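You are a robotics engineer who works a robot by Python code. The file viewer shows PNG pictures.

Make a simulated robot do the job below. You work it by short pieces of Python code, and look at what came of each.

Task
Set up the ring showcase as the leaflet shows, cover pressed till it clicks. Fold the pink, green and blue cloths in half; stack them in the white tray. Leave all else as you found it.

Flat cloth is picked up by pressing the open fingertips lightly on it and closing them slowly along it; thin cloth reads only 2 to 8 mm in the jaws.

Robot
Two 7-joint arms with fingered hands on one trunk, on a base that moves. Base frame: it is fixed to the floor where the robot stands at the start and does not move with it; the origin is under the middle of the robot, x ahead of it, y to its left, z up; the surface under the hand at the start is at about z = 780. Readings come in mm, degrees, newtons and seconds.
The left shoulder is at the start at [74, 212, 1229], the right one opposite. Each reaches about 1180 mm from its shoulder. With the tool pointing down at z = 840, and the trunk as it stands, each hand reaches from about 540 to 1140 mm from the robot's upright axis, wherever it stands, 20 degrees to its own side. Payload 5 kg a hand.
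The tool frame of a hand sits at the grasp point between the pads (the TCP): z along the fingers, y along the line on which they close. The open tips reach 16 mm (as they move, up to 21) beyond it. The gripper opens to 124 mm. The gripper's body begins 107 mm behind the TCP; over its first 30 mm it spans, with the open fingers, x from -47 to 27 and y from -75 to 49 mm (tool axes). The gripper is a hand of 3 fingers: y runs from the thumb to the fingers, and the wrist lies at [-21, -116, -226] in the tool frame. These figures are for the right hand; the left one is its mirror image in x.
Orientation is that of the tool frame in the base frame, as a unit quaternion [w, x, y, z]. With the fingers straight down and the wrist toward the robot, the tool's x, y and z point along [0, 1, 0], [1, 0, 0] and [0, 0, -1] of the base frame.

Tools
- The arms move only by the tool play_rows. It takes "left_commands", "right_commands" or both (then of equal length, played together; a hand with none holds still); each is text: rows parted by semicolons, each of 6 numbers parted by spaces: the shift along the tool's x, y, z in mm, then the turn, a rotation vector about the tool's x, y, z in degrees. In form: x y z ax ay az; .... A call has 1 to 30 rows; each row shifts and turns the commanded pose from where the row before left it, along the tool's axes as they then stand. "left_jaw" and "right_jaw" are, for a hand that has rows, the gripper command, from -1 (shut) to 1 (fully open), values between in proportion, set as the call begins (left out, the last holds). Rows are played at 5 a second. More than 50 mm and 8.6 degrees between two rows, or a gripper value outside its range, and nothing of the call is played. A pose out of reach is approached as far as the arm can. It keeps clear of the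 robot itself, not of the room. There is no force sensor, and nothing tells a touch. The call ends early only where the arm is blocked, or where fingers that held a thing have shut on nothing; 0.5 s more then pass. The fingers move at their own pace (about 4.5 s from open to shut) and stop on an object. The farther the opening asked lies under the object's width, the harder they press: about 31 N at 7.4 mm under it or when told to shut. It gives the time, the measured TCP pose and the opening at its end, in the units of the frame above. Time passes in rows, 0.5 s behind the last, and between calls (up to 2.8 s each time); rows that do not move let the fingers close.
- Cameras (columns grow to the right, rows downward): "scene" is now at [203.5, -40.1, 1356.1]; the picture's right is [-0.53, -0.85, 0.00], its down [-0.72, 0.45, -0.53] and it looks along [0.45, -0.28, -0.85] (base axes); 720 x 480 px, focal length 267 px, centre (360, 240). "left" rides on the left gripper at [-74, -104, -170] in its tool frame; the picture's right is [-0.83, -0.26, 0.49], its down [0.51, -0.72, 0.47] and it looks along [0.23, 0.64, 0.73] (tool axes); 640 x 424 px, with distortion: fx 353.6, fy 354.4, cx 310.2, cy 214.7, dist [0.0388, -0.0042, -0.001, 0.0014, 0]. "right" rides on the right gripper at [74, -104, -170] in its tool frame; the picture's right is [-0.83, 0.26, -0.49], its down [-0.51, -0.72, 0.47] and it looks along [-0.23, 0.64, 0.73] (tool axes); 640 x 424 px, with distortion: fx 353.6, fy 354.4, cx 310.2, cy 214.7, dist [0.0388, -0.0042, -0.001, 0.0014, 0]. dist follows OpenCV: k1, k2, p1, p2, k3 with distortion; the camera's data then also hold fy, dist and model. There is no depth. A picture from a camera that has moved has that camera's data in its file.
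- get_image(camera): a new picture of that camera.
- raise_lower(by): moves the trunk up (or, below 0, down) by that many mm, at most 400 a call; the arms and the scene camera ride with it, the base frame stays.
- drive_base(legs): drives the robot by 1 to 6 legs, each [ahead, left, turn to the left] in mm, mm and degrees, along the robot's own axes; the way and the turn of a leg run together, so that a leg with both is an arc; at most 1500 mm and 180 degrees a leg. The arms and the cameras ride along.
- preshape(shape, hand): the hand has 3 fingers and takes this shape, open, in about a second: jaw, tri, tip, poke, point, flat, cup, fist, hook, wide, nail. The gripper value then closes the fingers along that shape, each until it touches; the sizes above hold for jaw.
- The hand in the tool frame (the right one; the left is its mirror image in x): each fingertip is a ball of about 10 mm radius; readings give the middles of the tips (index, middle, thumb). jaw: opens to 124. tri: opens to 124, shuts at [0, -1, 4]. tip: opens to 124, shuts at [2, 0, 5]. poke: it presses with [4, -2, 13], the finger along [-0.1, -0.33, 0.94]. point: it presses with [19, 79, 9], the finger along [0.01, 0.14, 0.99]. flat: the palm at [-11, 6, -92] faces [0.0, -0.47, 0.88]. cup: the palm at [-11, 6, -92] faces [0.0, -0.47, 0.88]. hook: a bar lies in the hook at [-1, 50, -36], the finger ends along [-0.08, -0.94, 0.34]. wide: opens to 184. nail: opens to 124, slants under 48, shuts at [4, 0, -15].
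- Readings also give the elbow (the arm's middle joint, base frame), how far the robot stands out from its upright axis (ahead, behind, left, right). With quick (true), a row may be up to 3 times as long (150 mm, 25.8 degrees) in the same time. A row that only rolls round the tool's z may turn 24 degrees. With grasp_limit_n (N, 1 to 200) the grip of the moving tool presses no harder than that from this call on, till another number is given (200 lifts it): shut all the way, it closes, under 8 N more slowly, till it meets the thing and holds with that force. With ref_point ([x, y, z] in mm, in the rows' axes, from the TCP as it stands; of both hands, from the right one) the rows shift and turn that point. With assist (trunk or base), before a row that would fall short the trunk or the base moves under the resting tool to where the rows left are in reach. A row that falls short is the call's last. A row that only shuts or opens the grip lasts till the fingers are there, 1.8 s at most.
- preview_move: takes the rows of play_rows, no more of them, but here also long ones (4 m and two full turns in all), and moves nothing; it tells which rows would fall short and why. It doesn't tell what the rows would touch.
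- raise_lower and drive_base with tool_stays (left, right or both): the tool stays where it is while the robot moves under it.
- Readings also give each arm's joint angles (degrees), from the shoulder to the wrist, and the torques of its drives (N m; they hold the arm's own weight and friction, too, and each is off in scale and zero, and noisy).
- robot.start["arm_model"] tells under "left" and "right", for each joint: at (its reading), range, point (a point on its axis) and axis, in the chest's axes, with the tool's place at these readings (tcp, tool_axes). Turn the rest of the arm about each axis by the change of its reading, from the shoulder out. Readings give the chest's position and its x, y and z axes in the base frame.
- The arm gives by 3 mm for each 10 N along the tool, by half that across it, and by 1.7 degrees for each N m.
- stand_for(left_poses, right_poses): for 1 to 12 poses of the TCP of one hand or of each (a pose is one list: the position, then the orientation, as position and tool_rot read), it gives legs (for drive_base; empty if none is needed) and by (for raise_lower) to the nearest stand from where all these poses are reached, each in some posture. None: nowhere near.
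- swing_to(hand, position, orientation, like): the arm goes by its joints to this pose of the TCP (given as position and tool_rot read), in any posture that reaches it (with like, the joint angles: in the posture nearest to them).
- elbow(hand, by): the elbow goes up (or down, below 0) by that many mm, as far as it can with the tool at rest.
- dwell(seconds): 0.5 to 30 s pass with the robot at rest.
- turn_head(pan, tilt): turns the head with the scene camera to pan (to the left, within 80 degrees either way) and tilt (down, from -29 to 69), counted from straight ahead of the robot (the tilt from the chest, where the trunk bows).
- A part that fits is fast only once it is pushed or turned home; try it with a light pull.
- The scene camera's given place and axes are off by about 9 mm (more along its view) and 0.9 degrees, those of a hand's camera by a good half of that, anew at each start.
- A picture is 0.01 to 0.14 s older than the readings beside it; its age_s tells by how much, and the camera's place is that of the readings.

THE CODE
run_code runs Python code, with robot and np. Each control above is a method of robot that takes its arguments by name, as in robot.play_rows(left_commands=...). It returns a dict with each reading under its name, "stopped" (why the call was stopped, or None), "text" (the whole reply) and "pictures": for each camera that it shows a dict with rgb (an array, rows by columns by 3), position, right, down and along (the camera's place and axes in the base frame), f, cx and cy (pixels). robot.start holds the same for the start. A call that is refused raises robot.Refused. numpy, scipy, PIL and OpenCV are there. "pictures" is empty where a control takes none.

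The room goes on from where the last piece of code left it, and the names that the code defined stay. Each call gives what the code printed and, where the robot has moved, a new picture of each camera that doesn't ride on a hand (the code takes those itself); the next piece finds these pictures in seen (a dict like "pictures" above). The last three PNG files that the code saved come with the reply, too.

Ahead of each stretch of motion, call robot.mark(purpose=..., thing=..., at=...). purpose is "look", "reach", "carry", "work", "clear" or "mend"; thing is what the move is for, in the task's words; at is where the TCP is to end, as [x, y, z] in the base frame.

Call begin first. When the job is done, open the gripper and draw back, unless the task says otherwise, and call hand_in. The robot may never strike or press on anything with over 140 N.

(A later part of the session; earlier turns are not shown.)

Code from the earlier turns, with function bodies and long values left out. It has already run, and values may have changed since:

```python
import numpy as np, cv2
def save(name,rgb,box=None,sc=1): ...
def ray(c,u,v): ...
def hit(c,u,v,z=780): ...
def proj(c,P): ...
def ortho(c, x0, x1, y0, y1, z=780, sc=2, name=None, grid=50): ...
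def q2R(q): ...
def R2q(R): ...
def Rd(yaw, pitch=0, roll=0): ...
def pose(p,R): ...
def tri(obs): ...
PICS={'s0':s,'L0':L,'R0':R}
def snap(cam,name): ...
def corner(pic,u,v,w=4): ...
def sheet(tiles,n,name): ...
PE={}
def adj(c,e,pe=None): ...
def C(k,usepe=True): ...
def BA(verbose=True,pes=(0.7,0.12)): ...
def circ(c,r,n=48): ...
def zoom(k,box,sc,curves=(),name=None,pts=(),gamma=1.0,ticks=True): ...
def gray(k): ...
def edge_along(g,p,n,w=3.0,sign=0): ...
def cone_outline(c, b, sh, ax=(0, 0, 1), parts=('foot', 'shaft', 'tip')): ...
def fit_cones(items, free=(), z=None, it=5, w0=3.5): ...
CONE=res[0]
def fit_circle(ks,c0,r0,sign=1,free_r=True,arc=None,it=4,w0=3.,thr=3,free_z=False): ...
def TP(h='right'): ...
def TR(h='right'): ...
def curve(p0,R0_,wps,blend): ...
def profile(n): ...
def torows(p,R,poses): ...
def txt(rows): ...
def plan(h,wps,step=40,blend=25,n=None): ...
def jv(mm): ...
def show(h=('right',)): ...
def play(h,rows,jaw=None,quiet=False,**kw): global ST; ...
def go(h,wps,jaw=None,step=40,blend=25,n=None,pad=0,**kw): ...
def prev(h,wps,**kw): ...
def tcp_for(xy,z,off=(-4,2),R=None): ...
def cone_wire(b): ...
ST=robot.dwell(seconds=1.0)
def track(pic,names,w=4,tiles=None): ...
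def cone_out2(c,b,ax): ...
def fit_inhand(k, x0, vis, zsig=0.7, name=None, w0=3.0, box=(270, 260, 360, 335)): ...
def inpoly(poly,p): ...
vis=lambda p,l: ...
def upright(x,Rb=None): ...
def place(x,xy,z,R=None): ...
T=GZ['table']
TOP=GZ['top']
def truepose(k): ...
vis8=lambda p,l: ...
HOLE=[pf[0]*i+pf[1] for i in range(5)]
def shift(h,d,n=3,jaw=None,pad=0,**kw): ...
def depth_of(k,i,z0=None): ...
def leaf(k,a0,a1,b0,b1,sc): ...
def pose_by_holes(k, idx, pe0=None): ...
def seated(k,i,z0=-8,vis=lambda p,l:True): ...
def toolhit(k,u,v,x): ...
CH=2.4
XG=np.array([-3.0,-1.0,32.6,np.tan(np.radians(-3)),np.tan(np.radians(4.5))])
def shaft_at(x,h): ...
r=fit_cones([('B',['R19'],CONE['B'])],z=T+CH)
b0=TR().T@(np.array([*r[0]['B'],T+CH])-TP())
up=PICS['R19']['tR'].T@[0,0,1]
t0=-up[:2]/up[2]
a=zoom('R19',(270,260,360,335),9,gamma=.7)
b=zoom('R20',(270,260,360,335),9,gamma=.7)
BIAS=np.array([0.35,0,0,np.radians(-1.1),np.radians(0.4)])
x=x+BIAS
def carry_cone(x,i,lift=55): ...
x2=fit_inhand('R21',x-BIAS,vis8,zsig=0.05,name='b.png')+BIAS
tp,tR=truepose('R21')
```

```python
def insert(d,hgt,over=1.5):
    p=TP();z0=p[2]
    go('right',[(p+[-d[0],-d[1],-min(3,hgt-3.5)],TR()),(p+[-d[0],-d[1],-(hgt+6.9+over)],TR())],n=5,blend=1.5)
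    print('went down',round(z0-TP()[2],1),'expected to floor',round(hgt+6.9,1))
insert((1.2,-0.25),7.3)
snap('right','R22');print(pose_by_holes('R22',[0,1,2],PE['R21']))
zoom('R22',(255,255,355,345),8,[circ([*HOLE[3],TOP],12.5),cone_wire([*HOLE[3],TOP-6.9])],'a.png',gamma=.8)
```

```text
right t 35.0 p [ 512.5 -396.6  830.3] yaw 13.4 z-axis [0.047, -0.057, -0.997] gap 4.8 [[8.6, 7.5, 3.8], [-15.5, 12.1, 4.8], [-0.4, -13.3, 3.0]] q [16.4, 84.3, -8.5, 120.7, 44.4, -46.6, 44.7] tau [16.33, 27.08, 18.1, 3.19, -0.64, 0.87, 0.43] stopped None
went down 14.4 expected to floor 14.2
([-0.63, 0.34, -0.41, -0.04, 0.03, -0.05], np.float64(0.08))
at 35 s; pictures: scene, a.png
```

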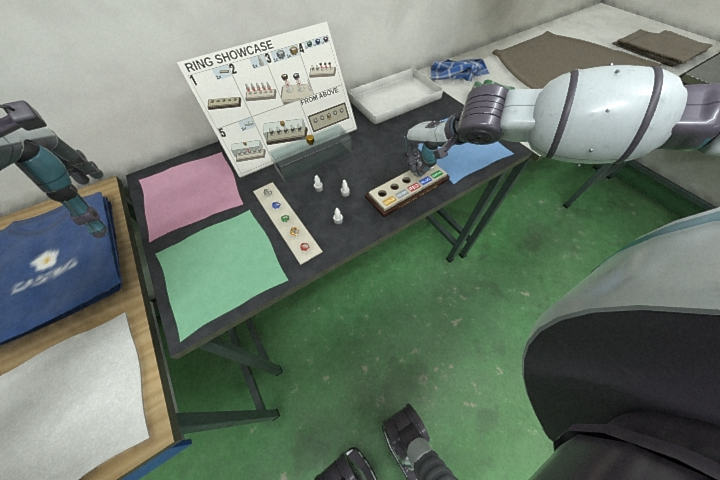

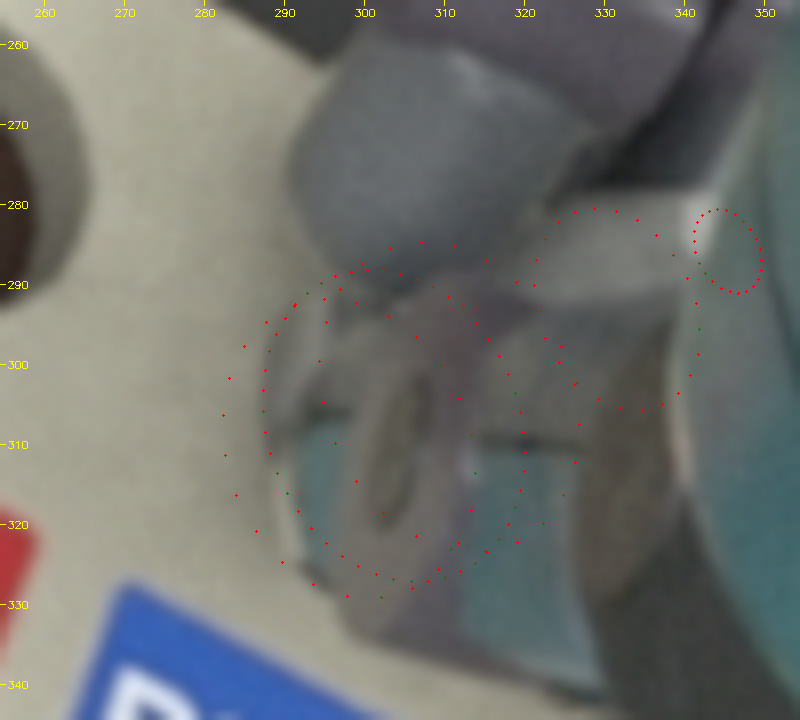

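```python
XG=np.array([-2.6,-0.7,32.6,np.tan(np.radians(-3.3)),np.tan(np.radians(2.5))]);RG=upright(XG)
def release_and_reach(n,label,prevlabel):
    robot.mark(purpose='clear',thing=prevlabel,at=(TP()+[0,0,45]).tolist())
    shift('right',[0,0,1.2],n=1,pad=2,jaw=31)
    robot.mark(purpose='reach',thing=label,at=place(XG,CONE[n],T+CH)[0].tolist())
    p=place(XG,CONE[n],T+CH+40)
    go('right',[(TP()+[0,0,52],TR()),(p[0]+[0,0,22],RG),p],step=42,blend=18)
    k='H'+n;snap('right',k)
    r=fit_cones([(n,[k],CONE[n])],z=T+CH);print(r,CONE[n])
    zoom(k,(100,130,400,400),3,[cone_wire([*r[0][n],T+CH])],'a.png',gamma=.8)
    return r[0][n]
cxy=release_and_reach('C','third cone','second cone')
```

```text
right t 36.1 p [ 512.3 -396.5  829.9] yaw 13.4 z-axis [0.047, -0.057, -0.997] gap 24.6 [[9.7, 20.3, 3.7], [-16.1, 23.0, 4.0], [0.1, -22.4, 2.8]] q [16.3, 84.4, -8.4, 120.7, 44.5, -46.5, 44.8] tau [17.81, 28.18, 20.06, 2.91, -0.77, 1.07, 0.29] stopped None
right t 38.5 p [ 541.  -183.6  852.8] yaw 13.1 z-axis [0.052, -0.047, -0.998] gap 31.9 [[8.6, 25.6, 5.0], [-15.8, 25.1, 5.5], [0.6, -25.5, 2.8]] q [50.9, 50.1, -28.5, 123.3, 30.1, -81.7, 40.3] tau [26.23, 15.79, 16.98, 6.52, -1.09, 1.13, 0.4] stopped None
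({'C': array([ 542.5, -187.2])}, {}, 0.34, 53) [ 542.8 -187.7]
at 38 s; pictures: scene, a.png
```

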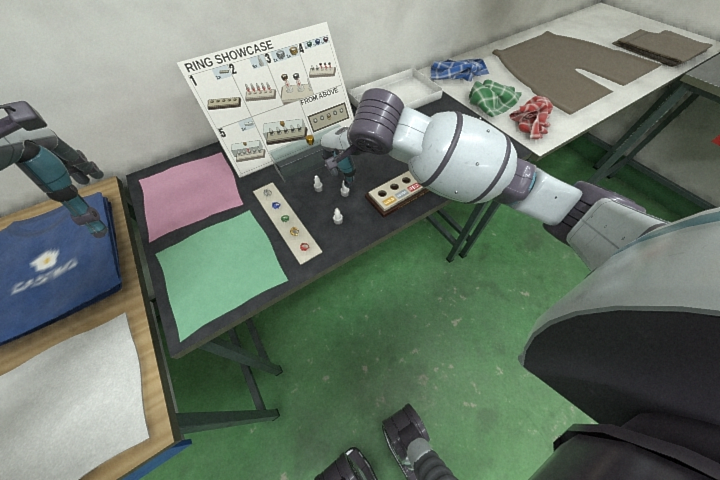

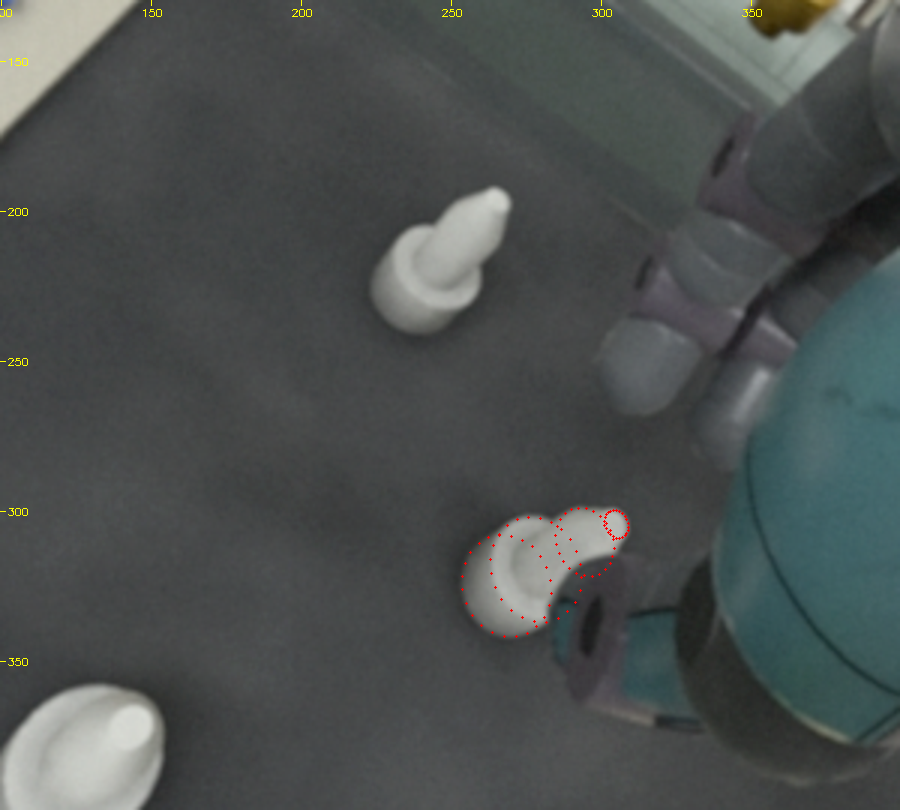

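```python
def grasp_cone(n,xy):
    CONE[n]=xy
    go('right',[place(XG,xy,T+CH)],step=15)
    k='G'+n;snap('right',k)
    r=fit_cones([(n,[k],xy)],z=T+CH);b0=TR().T@(np.array([*r[0][n],T+CH])-TP());print(b0,r[2:])
    assert np.linalg.norm(b0[:2]-XG[:2])<2.5 and r[3]>30
    play('right',[np.zeros(6)],jaw=0,grasp_limit_n=8)
    k='I'+n;snap('right',k)
    return fit_inhand(k,[b0[0],b0[1],b0[2]-.7,XG[3],XG[4]],vis,zsig=0.05,name='b.png')+BIAS
def check_over(n,x,i,idx):
    k='O'+n;snap('right',k)
    print(pose_by_holes(k,idx,PE['R21']) if idx else None)
    x2=fit_inhand(k,x-BIAS,vis8,zsig=0.05)+BIAS
    tp,tR=truepose(k);D=[]
    for xx in (x,x2): D.append(tp+tR@xx[:3]-[*HOLE[i],TOP]);print('foot',D[-1],'axis',np.degrees(tR@np.array([xx[3],xx[4],-1]))[:2])
    zoom(k,(200,240,370,370),6,[circ([*h,TOP],12.45) for h in HOLE[:i+1]],'a.png',gamma=.8)
    return D
x=grasp_cone('C',cxy)
assert abs(np.degrees(x[3]))<10 and abs(np.degrees(x[4]))<10 and ST['right_finger_gap']>1.5
robot.mark(purpose='carry',thing='third cone to the RED hole',at=place(x,HOLE[2],TOP-6)[0].tolist())
carry_cone(x,2,lift=50)
D=check_over('C',x,2,[0,1])
```

```text
right t 39.5 p [ 541.4 -182.6  813.2] yaw 13.2 z-axis [0.061, -0.048, -0.997] gap 31.9 [[8.6, 25.6, 5.0], [-15.8, 25.1, 5.5], [0.6, -25.5, 2.8]] q [47.9, 49.3, -29.5, 121.4, 26.5, -77.7, 40.4] tau [25.11, 16.15, 16.33, 7.22, -1.06, 1.12, 0.41] stopped None
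[-3.  -1.3 32.7] (0.31, 43)
right t 41.6 p [ 541.4 -182.7  812.9] yaw 13.2 z-axis [0.061, -0.048, -0.997] gap 4.5 [[8.1, 7.2, 3.4], [-15.7, 9.7, 6.4], [1.1, -15.6, 2.9]] q [47.8, 49.4, -29.5, 121.4, 26.4, -77.6, 40.5] tau [25.63, 15.32, 16.39, 7.13, -1.01, 1.07, 0.34] stopped None
in hand [-2.58, -2.88, 31.98] tilt deg [-2.8  1.8] sd [0.09, 0.16, 0.05] [0.2 0.3] n 20 res 0.36 [np.str_('bot'), np.str_('shaft'), np.str_('side'), np.str_('taper'), np.str_('tip'), np.str_('tipfront')]
right t 44.1 p [ 504.9 -354.2  845.3] yaw 13.2 z-axis [0.05, -0.055, -0.997] gap 3.9 [[8.3, 6.5, 3.7], [-15.1, 9.9, 5.1], [0.7, -13.9, 2.8]] q [22.6, 75.3, -8.1, 124.7, 42.5, -58.0, 41.2] tau [18.15, 26.12, 19.86, 4.48, -0.94, 0.94, 0.41] stopped None
([-0.51, 0.5, -0.75, -0.04, 0.01, -0.03], np.float64(0.06))
in hand [-3.27, -2.19, 31.98] tilt deg [-1.6  1.3] sd [0.18, 0.24, 0.05] [0.3 0.4] n 20 res 0.43 [np.str_('bot'), np.str_('taper'), np.str_('tip'), np.str_('tipfront'), np.str_('topfront')]
foot [0.2 1.2 7.9] axis [ 0.1 -0.1]
foot [1.1 0.7 8. ] axis [-0.6  1. ]
at 44 s; pictures: scene, b.png, a.png
```

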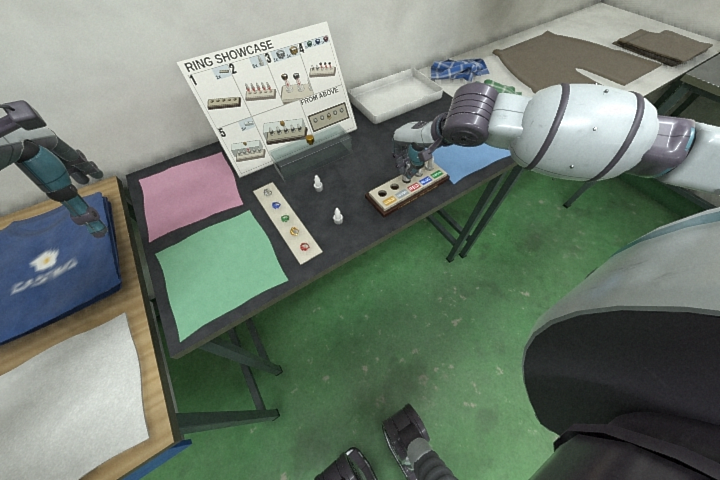

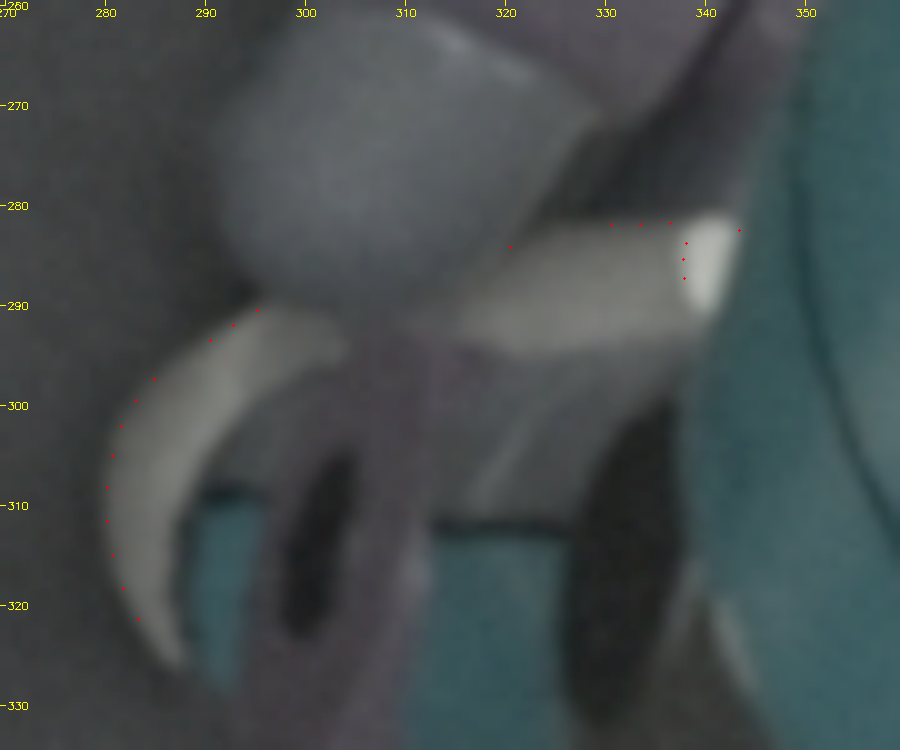

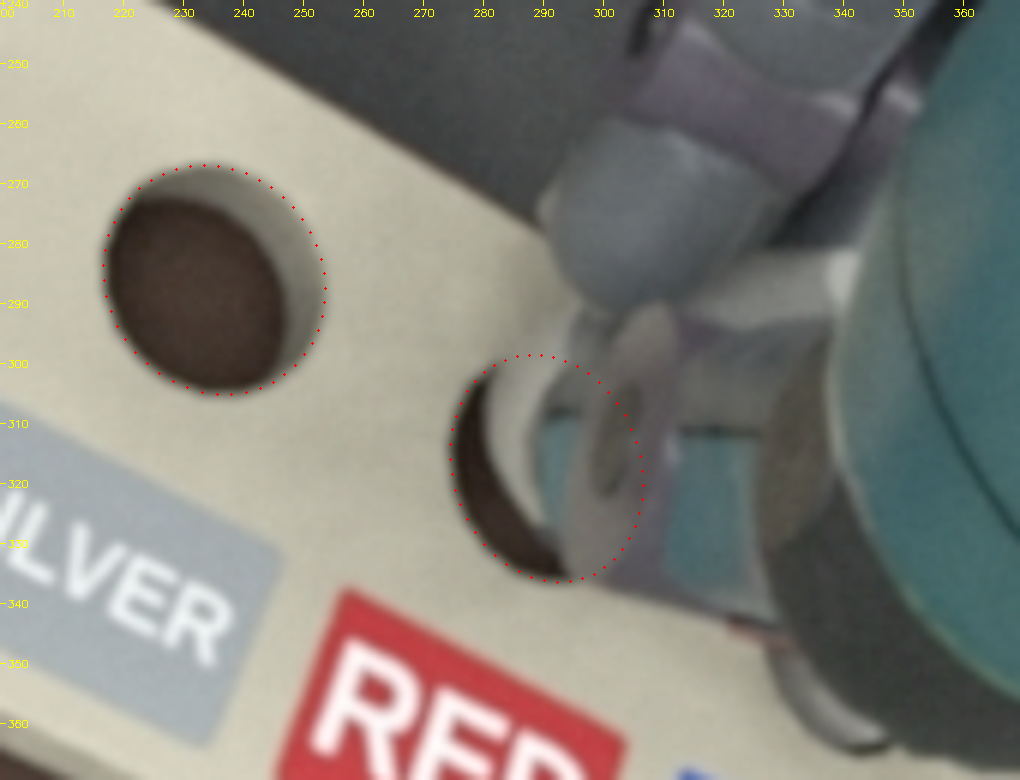

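```python
z0=TP()[2];d=0.35*D[0]+0.65*D[1]
insert(d[:2],d[2])
if z0-TP()[2]>d[2]+6.9-1.3:
    cxy=release_and_reach('A','fourth cone','third cone')
else:
    snap('right','X');zoom('X',(255,255,355,345),8,name='a.png',gamma=.8)
```

```text
right t 45.4 p [ 504.4 -355.2  830.7] yaw 13.2 z-axis [0.053, -0.055, -0.997] gap 2.8 [[9.0, 6.1, 2.0], [-15.3, 10.3, 6.8], [0.7, -13.9, 2.8]] q [22.1, 74.2, -8.8, 124.0, 40.9, -57.2, 41.0] tau [17.16, 25.69, 17.14, 4.27, -0.61, 0.87, 0.37] stopped None
went down 14.6 expected to floor 14.9
right t 46.4 p [ 504.4 -355.1  830.7] yaw 13.3 z-axis [0.051, -0.055, -0.997] gap 16.2 [[8.8, 13.6, 3.8], [-14.2, 18.0, 5.0], [0.7, -20.8, 3.8]] q [22.1, 74.2, -8.8, 124.0, 41.0, -57.3, 41.0] tau [18.57, 25.87, 19.23, 4.5, -0.81, 1.08, 0.33] stopped None
right t 48.9 p [ 586.7 -118.3  853.6] yaw 13.6 z-axis [0.057, -0.05, -0.997] gap 32.2 [[8.7, 25.2, 5.0], [-16.3, 26.5, 4.7], [-0.1, -27.1, 4.3]] q [59.2, 41.2, -34.2, 115.8, 26.3, -84.5, 38.7] tau [30.74, 10.19, 15.71, 6.75, -1.08, 1.09, 0.29] stopped None
({'A': array([ 588.5, -120.8])}, {}, 0.27, 51) [ 588.7 -122.1]
at 49 s; pictures: scene, a.png
```

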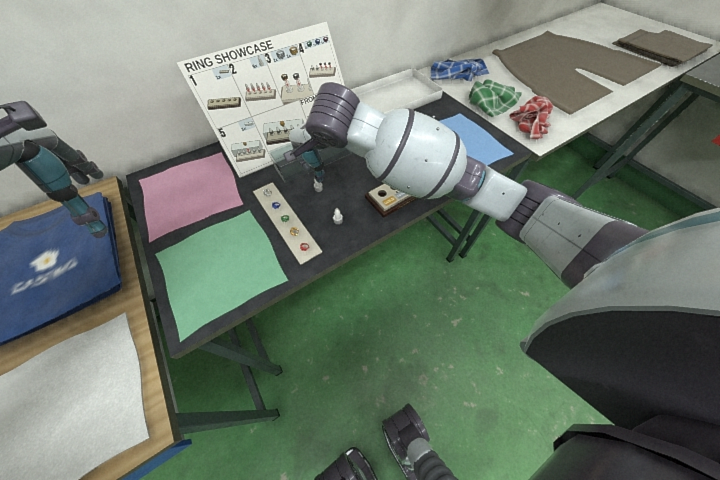

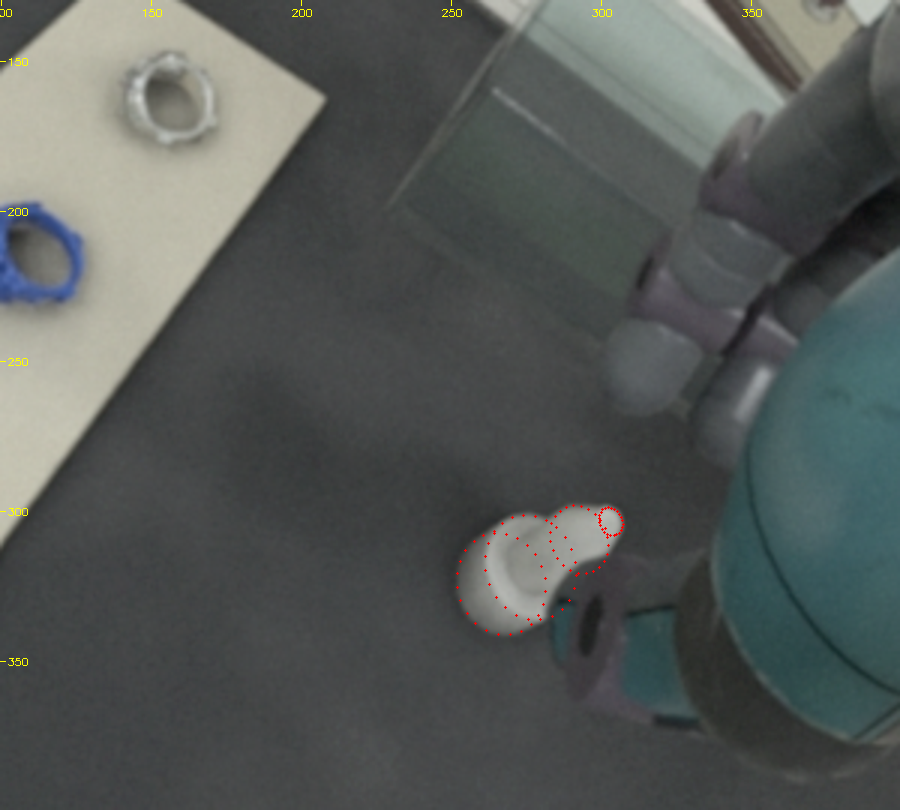

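```python
x=grasp_cone('A',cxy)
assert abs(np.degrees(x[3]))<10 and abs(np.degrees(x[4]))<10 and ST['right_finger_gap']>1.5
PE['R8x']=np.array([-0.5,0.6,-0.75,0,0,0])
def carry_cone(x,i,lift=50):
    xy=HOLE[i]-PE['R8x'][:2]
    go('right',[(TP()+[0,0,lift],TR()),place(x,xy,TOP+32),place(x,xy,TOP+9)],step=36)
robot.mark(purpose='carry',thing='fourth cone to the SILVER hole',at=place(x,HOLE[1],TOP-6)[0].tolist())
carry_cone(x,1)
D=check_over('A',x,1,[0])
print(np.array(fit_circle(['OA'],[*HOLE[1],TOP],12.45,w0=1.5,free_r=False,arc=np.arange(80,215,7.5))[0][:2])-HOLE[1])
```

```text
right t 50.0 p [ 586.8 -116.1  812. ] yaw 13.1 z-axis [0.056, -0.042, -0.998] gap 32.2 [[8.7, 25.2, 5.0], [-16.3, 26.5, 4.7], [-0.1, -27.1, 4.3]] q [56.2, 40.5, -34.9, 113.8, 23.4, -80.5, 39.4] tau [30.63, 11.12, 15.7, 7.91, -0.96, 1.11, 0.38] stopped None
[-3.5 -1.3 31.5] (0.56, 38)
right t 52.1 p [ 586.6 -116.2  812.2] yaw 13.1 z-axis [0.056, -0.042, -0.998] gap 4.5 [[8.9, 4.5, 4.0], [-14.5, 13.9, 5.1], [0.4, -10.3, 3.4]] q [56.1, 40.5, -34.9, 113.8, 23.4, -80.5, 39.4] tau [30.25, 11.03, 15.86, 7.61, -0.97, 1.1, 0.35] stopped None
in hand [-3.02, -0.72, 30.76] tilt deg [-1.2  2.3] sd [0.09, 0.17, 0.05] [0.2 0.3] n 23 res 0.4 [np.str_('bot'), np.str_('shaft'), np.str_('side'), np.str_('taper'), np.str_('tip'), np.str_('tipfront'), np.str_('topfront')]
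right t 54.8 p [ 493.1 -314.9  845. ] yaw 13.2 z-axis [0.057, -0.028, -0.998] gap 4.2 [[7.3, 4.7, 4.0], [-16.1, 13.8, 4.9], [0.4, -10.3, 3.4]] q [26.6, 71.1, -11.7, 127.6, 39.2, -62.1, 43.4] tau [18.87, 24.8, 18.24, 4.87, -0.93, 0.94, 0.36] stopped None
([-0.4, 0.92, -0.98, -0.0, 0.0, -0.08], np.float64(0.04))
in hand [-3.01, -1.06, 30.76] tilt deg [-0.6  1.6] sd [0.17, 0.22, 0.05] [0.3 0.4] n 20 res 0.38 [np.str_('bot'), np.str_('shaft'), np.str_('taper'), np.str_('tip'), np.str_('tipfront'), np.str_('topfront')]
foot [ 0.8 -0.1  8.6] axis [-0.1 -0. ]
foot [ 0.5 -0.2  8.6] axis [-0.9  0.4]
[-0.1 -0. ]
at 55 s; pictures: scene, b.png, a.png
```

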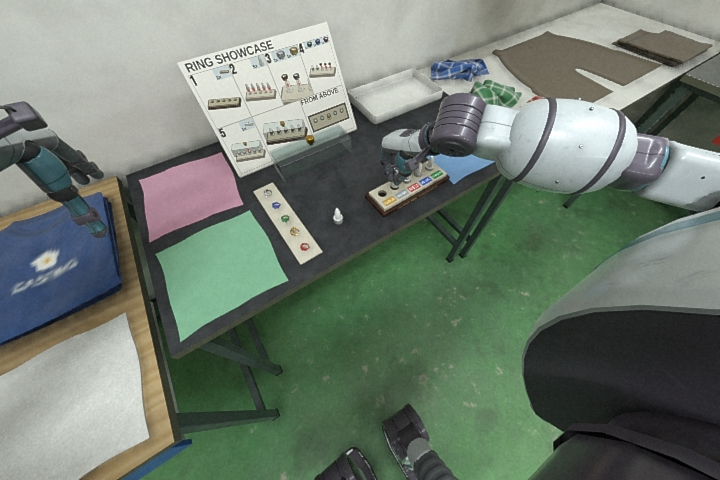

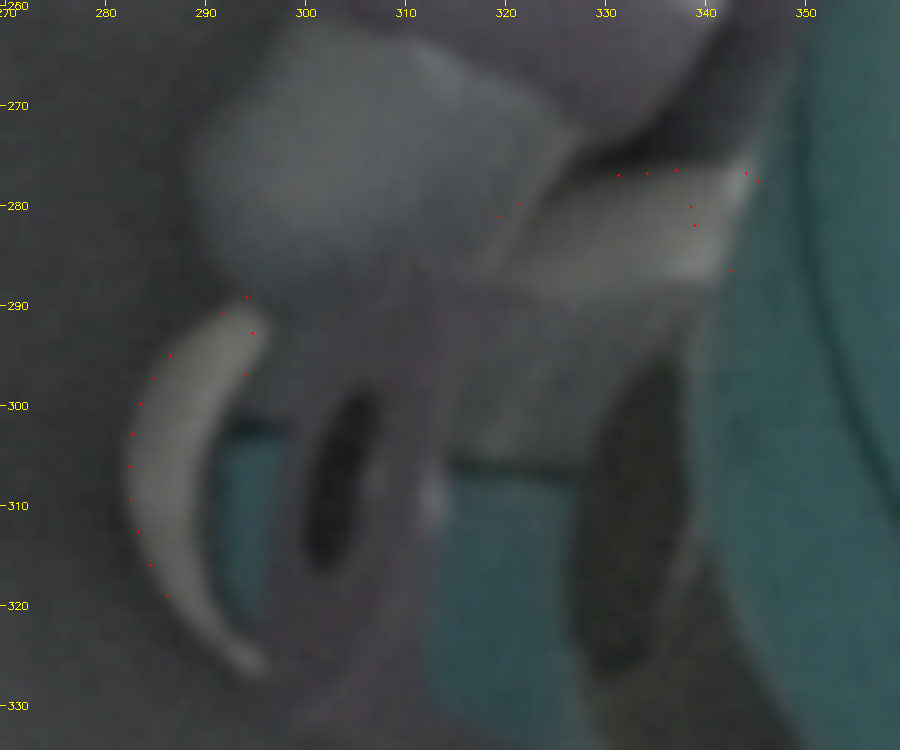

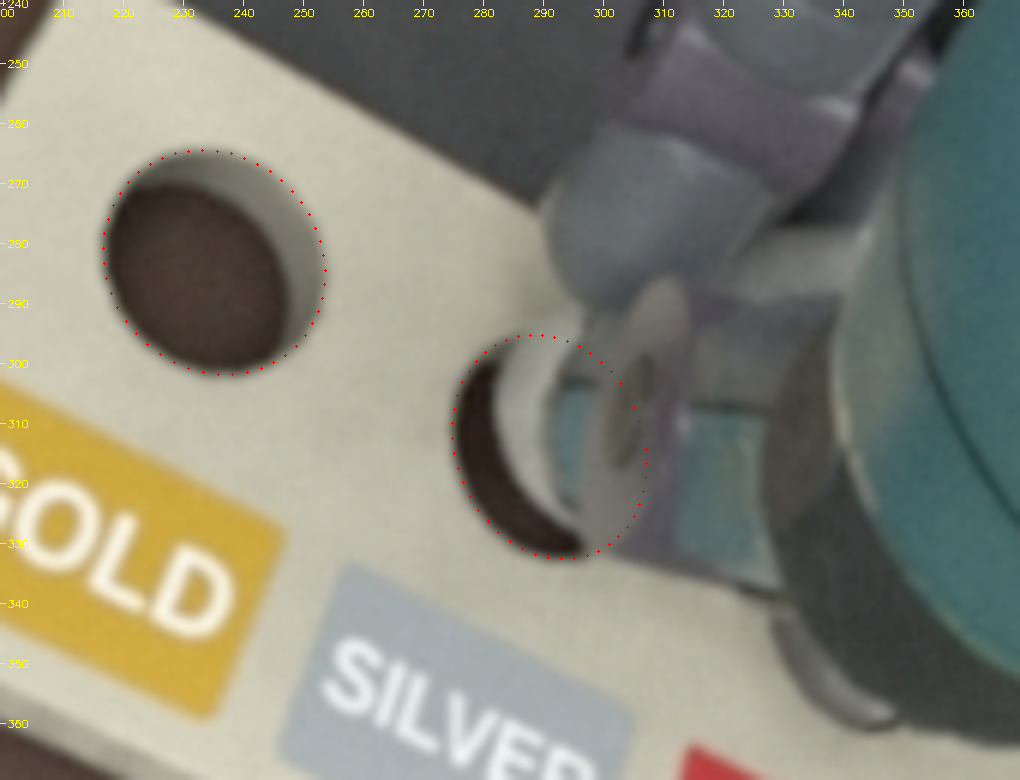

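```python
xs=np.array([-2.5,-1.5,30.6,np.radians(-4),np.radians(5.5)])
x1=fit_inhand('IA',xs,vis,zsig=0.05,name='b.png',w0=2)+BIAS
x2=fit_inhand('OA',xs,vis8,zsig=0.05,name='a.png',w0=2)+BIAS
tp,tR=truepose('OA')
for xx in (x1,x2): print('foot',tp+tR@xx[:3]-[*HOLE[1],TOP],'axis',np.degrees(tR@np.array([xx[3],xx[4],-1]))[:2])
```

```text
in hand [-2.81, -1.0, 30.6] tilt deg [-2.7  3.5] sd [0.09, 0.18, 0.05] [0.4 0.5] n 18 res 0.3 [np.str_('bot'), np.str_('shaft'), np.str_('side'), np.str_('taper'), np.str_('tipfront'), np.str_('topfront')]
in hand [-2.78, -1.57, 30.6] tilt deg [-3.3  3.7] sd [0.17, 0.24, 0.05] [0.3 0.5] n 17 res 0.42 [np.str_('bot'), np.str_('shaft'), np.str_('taper'), np.str_('tipfront'), np.str_('topfront')]
foot [0.5 0.  8.7] axis [ 1.4 -1.3]
foot [-0.1 -0.1  8.7] axis [ 1.8 -1.8]
at 55 s; pictures: b.png, a.png
```

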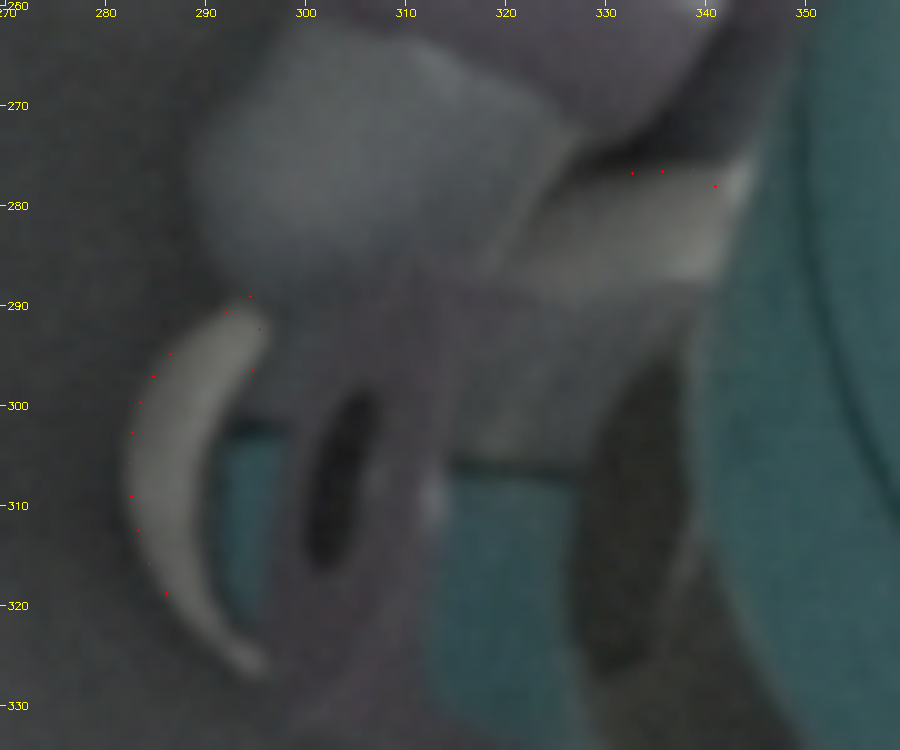

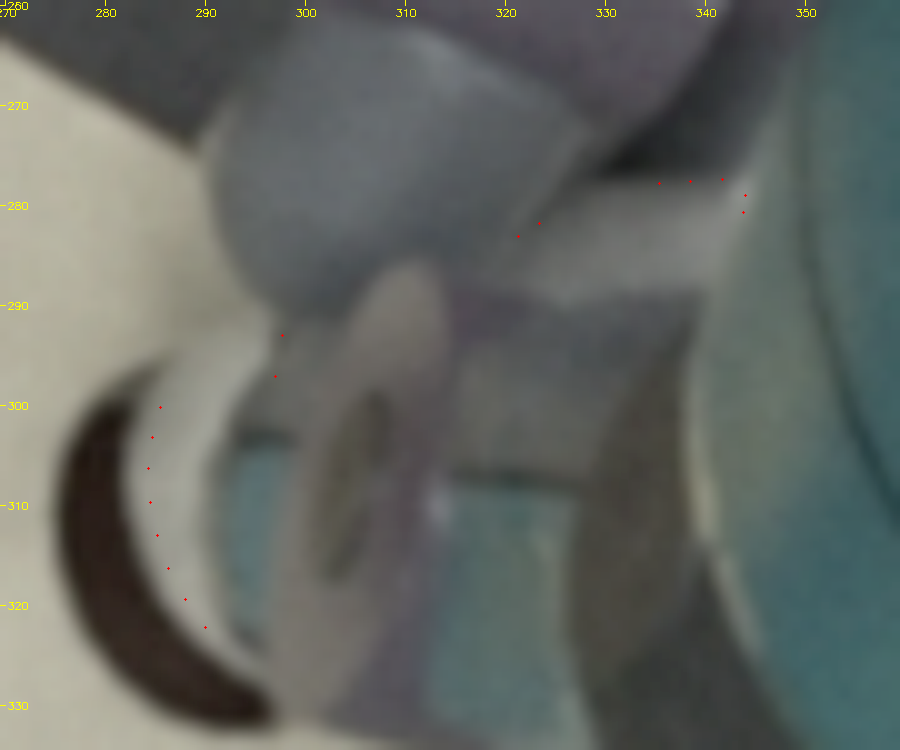

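```python
def insert2(x,k,i,over=1.5):
    pe=PE[k][:3];z0=TP()[2];Rn=upright(x)
    a=place(x,HOLE[i]-pe[:2],TOP+4.5-pe[2],Rn);b=place(x,HOLE[i]-pe[:2],TOP-6.9-over-pe[2],Rn)
    go('right',[a,b],n=6,blend=1.5)
    short=TP()[2]-b[0][2]-over;print('short of floor',round(short,1));return short
xa=0.5*(x1+x2)
sh=insert2(xa,'OA',1)
def release_and_reach(n,label,prevlabel):
    robot.mark(purpose='clear',thing=prevlabel,at=(TP()+[0,0,45]).tolist())
    shift('right',[0,0,1.2],n=1,pad=3,jaw=31)
    robot.mark(purpose='reach',thing=label,at=place(XG,CONE[n],T+CH)[0].tolist())
    p=place(XG,CONE[n],T+CH+40)
    go('right',[(TP()+[0,0,52],TR()),(p[0]+[0,0,22],RG),p],step=42,blend=18)
    k='H'+n;snap('right',k)
    r=fit_cones([(n,[k],CONE[n])],z=T+CH);print(r,CONE[n])
    zoom(k,(0,0,400,424),3,[cone_wire([*r[0][n],T+CH])],'a.png',gamma=.8)
    return r[0][n]
CONE['E']=fit_cones([('E',['HC'],CONE['E'])],z=T+CH)[0]['E'];print(CONE['E'])
if sh<1.3: cxy=release_and_reach('E','fifth cone','fourth cone')
else: snap('right','X');zoom('X',(255,255,355,345),8,name='a.png',gamma=.8)
```

```text
right t 56.3 p [ 491.4 -313.3  829.6] yaw 13.2 z-axis [0.08, -0.056, -0.995] gap 4.2 [[7.3, 4.7, 4.0], [-16.0, 13.3, 5.1], [0.4, -10.3, 3.4]] q [26.1, 69.5, -13.1, 127.7, 34.6, -62.4, 43.7] tau [16.14, 23.83, 15.47, 4.52, -0.71, 0.47, 0.31] stopped None
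short of floor 0.4
[ 458.4 -137.4]
right t 57.5 p [ 491.2 -314.5  828.6] yaw 13.3 z-axis [0.078, -0.056, -0.995] gap 29.4 [[9.1, 24.0, 4.0], [-16.0, 26.0, 4.3], [0.1, -24.8, 3.1]] q [26.0, 69.6, -13.0, 127.7, 34.6, -62.4, 43.7] tau [18.01, 24.04, 18.27, 5.37, -0.94, 1.05, 0.37] stopped None
right t 59.7 p [ 456.3 -133.3  853. ] yaw 13.5 z-axis [0.058, -0.043, -0.997] gap 30.8 [[8.2, 25.1, 4.7], [-14.9, 24.9, 5.0], [-0.3, -26.3, 3.4]] q [48.0, 47.5, -32.1, 134.1, 23.2, -89.5, 47.1] tau [23.41, 13.66, 14.0, 6.9, -1.17, 1.01, 0.39] stopped None
({'E': array([ 458.3, -137.5])}, {}, 0.46, 51) [ 458.4 -137.4]
at 60 s; pictures: scene, a.png
```

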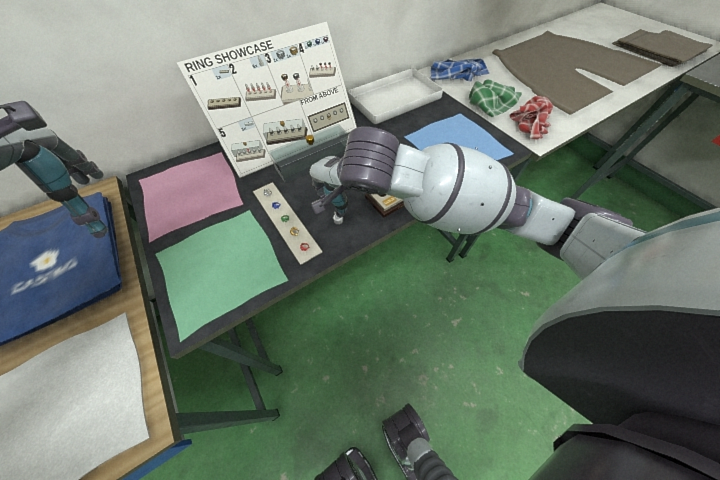

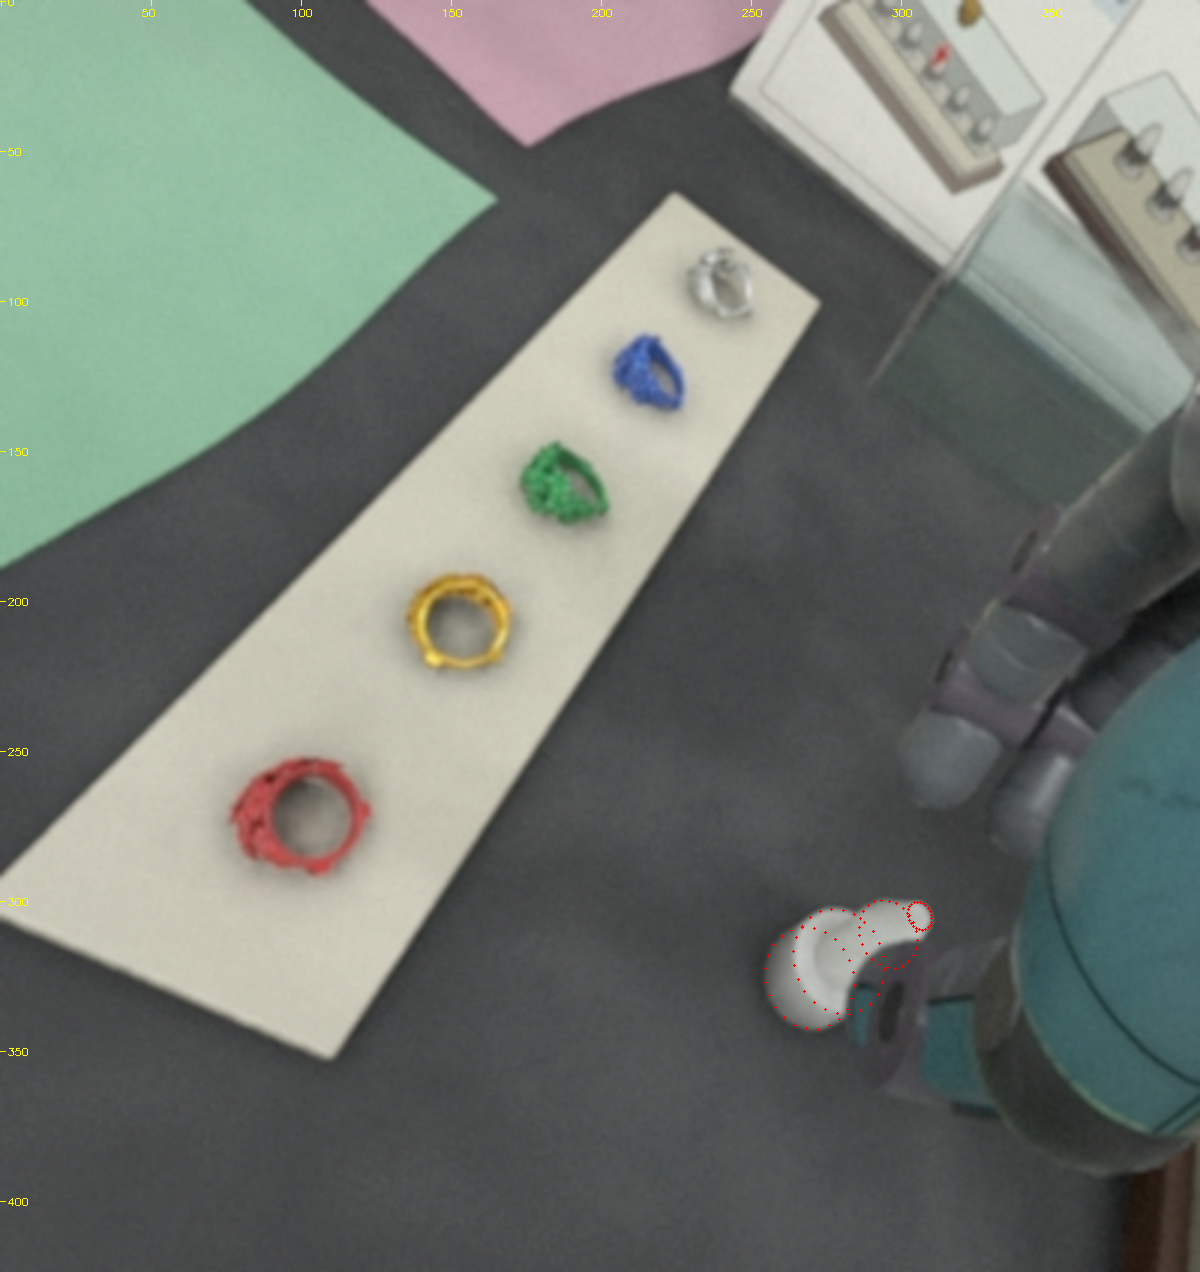

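```python
x=grasp_cone('E',cxy)
assert abs(np.degrees(x[3]))<10 and abs(np.degrees(x[4]))<10 and ST['right_finger_gap']>1.5
PE['R8x']=np.array([-0.3,1.0,-0.9,0,0,0])
robot.mark(purpose='carry',thing='fifth cone to the GOLD hole',at=place(x,HOLE[0],TOP-6)[0].tolist())
carry_cone(x,0)
PE['OE']=PE['OA'].copy()
D=check_over('E',x,0,[])
dd=np.array(fit_circle(['OE'],[*HOLE[0],TOP],12.45,w0=2,free_r=False,arc=np.arange(80,215,7.5))[0][:2])-HOLE[0];print(dd)
```

```text
right t 60.8 p [ 457.2 -133.4  813.5] yaw 13.0 z-axis [0.055, -0.046, -0.997] gap 30.8 [[8.2, 25.1, 4.7], [-14.9, 24.9, 5.0], [-0.3, -26.3, 3.4]] q [44.7, 47.0, -33.4, 131.7, 19.5, -85.6, 47.4] tau [22.25, 13.61, 13.77, 7.84, -1.14, 0.94, 0.33] stopped None
[-2.6 -0.8 33. ] (0.48, 46)
right t 62.5 p [ 456.9 -133.3  813.3] yaw 13.0 z-axis [0.055, -0.046, -0.997] gap 4.2 [[8.8, 8.0, 4.4], [-16.4, 13.7, 4.9], [0.9, -12.0, 2.9]] q [44.7, 47.0, -33.4, 131.8, 19.5, -85.6, 47.5] tau [22.57, 13.28, 13.85, 7.69, -1.17, 0.96, 0.37] stopped None
in hand [-2.4, 0.15, 32.26] tilt deg [-1.1  0.8] sd [0.09, 0.16, 0.05] [0.3 0.3] n 22 res 0.44 [np.str_('bot'), np.str_('side'), np.str_('taper'), np.str_('tip'), np.str_('tipfront'), np.str_('topfront')]
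right t 64.6 p [ 483.2 -273.5  846.6] yaw 13.4 z-axis [0.036, -0.039, -0.999] gap 3.4 [[7.7, 7.0, 3.4], [-16.4, 13.7, 4.9], [0.8, -11.6, 3.7]] q [34.2, 65.6, -17.4, 129.8, 37.0, -70.5, 43.5] tau [19.59, 22.07, 17.08, 5.35, -0.98, 0.9, 0.29] stopped None
None
in hand [-3.05, 0.02, 32.26] tilt deg [-3.2  2.5] sd [0.15, 0.22, 0.05] [0.3 0.5] n 16 res 0.39 [np.str_('bot'), np.str_('taper'), np.str_('tipfront'), np.str_('topfront')]
foot [ 1.  -0.3  8.7] axis [-0.3  0.4]
foot [ 1.  -1.   8.7] axis [ 1.7 -1.3]
[0.3 0.2]
at 65 s; pictures: scene, b.png, a.png
```

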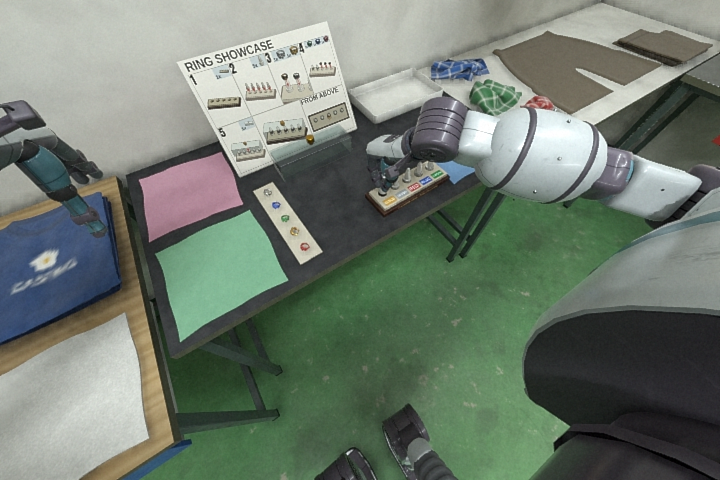

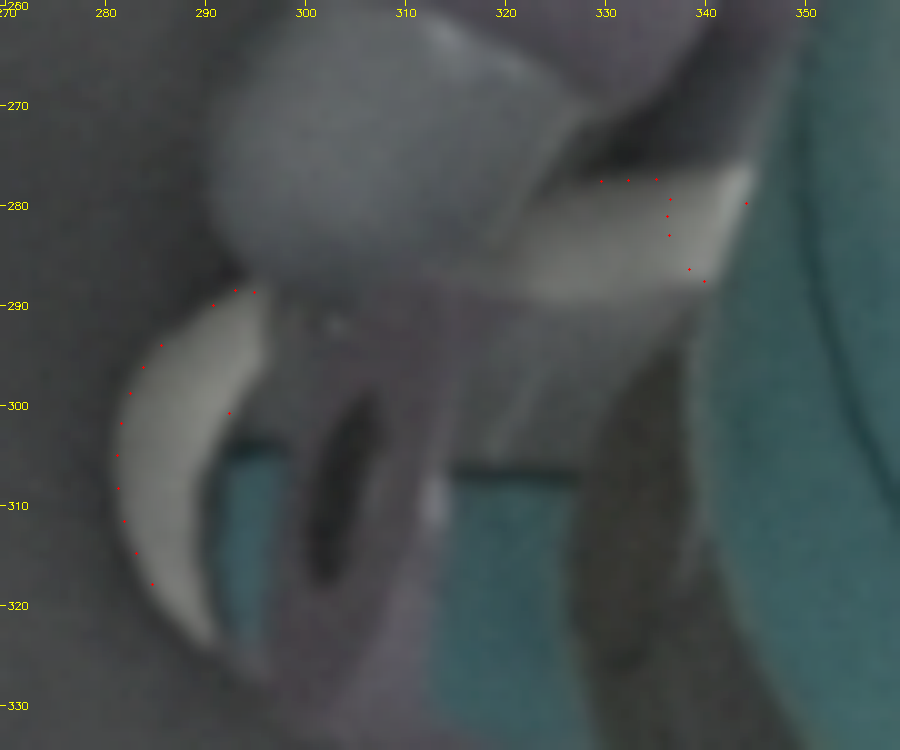

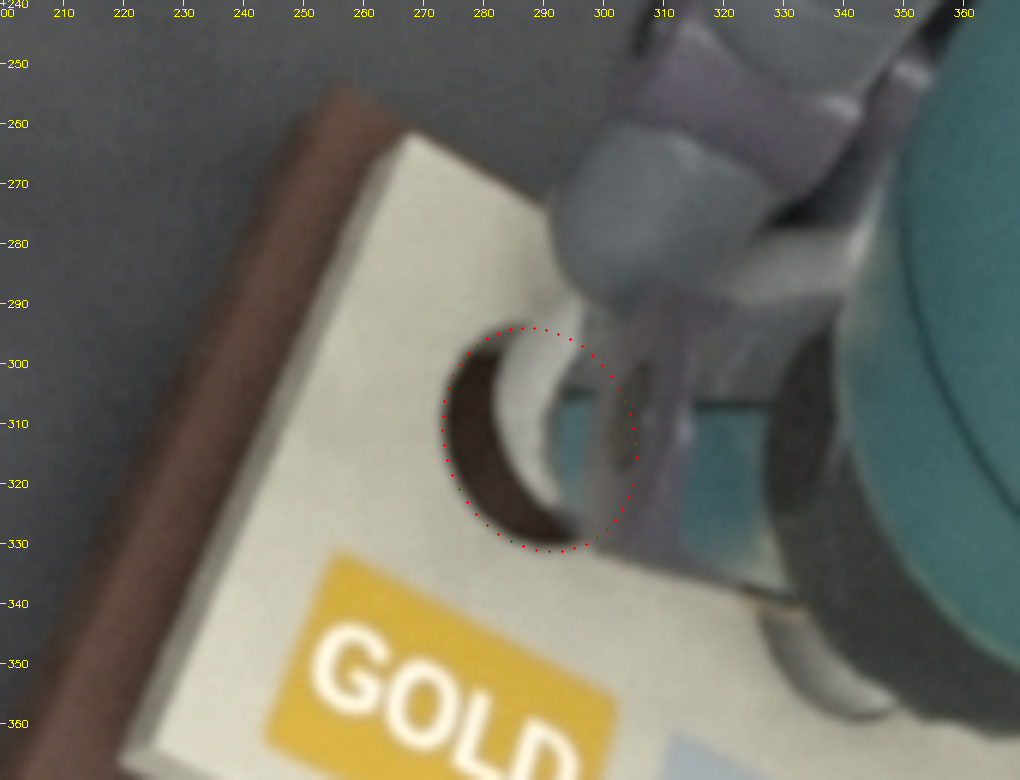

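```python
PE['OE'][:2]-=dd
xa=np.array([-2.95,0.0,32.26,np.radians(-3.0),np.radians(2.5)])+BIAS
sh=insert2(xa,'OE',0)
snap('right','X')
for k in('HE','GE','HA','GA'): print(k,PICS[k]['tp'])
PAD=T+2
def ringview(ks,xy,half=22,sc=9,z=None):
    out=[]
    for k in ks:
        u,v=proj(C(k),[xy[0],xy[1],PAD+4])[0];d=np.linalg.norm(C(k)['position']-[xy[0],xy[1],PAD]);h=half*354/d*1.15
        im=np.asarray(PICS[k]['rgb']).astype(np.uint8);s_=150/h
        M=np.array([[s_,0,150-s_*u],[0,s_,150-s_*v]]);t=cv2.warpAffine(im,M,(300,300),flags=cv2.INTER_CUBIC);cv2.putText(t,k,(3,14),0,.5,(255,0,0),1);out.append(t)
    return out
RING={n:hit(C('HE'),u,v,PAD+4)[:2] for n,(u,v) in dict(silver=(241,95),blue=(216,124),green=(188,161),gold=(153,207),red=(103,272)).items()};print(RING)
tiles=[]
for n in RING: tiles+=ringview(['HE','GE','HC','HA','GA'],RING[n])
sheet(tiles,5,'a.png')
```

```text
right t 65.9 p [ 481.4 -272.1  830.3] yaw 13.5 z-axis [0.058, -0.056, -0.997] gap 3.4 [[7.7, 7.0, 3.4], [-15.6, 13.8, 4.9], [0.8, -11.6, 3.7]] q [32.8, 64.6, -18.4, 129.9, 32.9, -69.7, 44.0] tau [17.89, 21.58, 15.76, 5.28, -0.89, 0.89, 0.33] stopped None
short of floor -0.5
HE [ 456.3 -133.3  853. ]
GE [ 457.2 -133.4  813.5]
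HA [ 586.7 -118.3  853.6]
GA [ 586.8 -116.1  812. ]
{'silver': array([626.6,  20.3]), 'blue': array([570.4,   8.5]), 'green': array([516.8,  -5.3]), 'gold': array([465. , -18.6]), 'red': array([410.7, -32.5])}
at 66 s; pictures: scene, a.png
```

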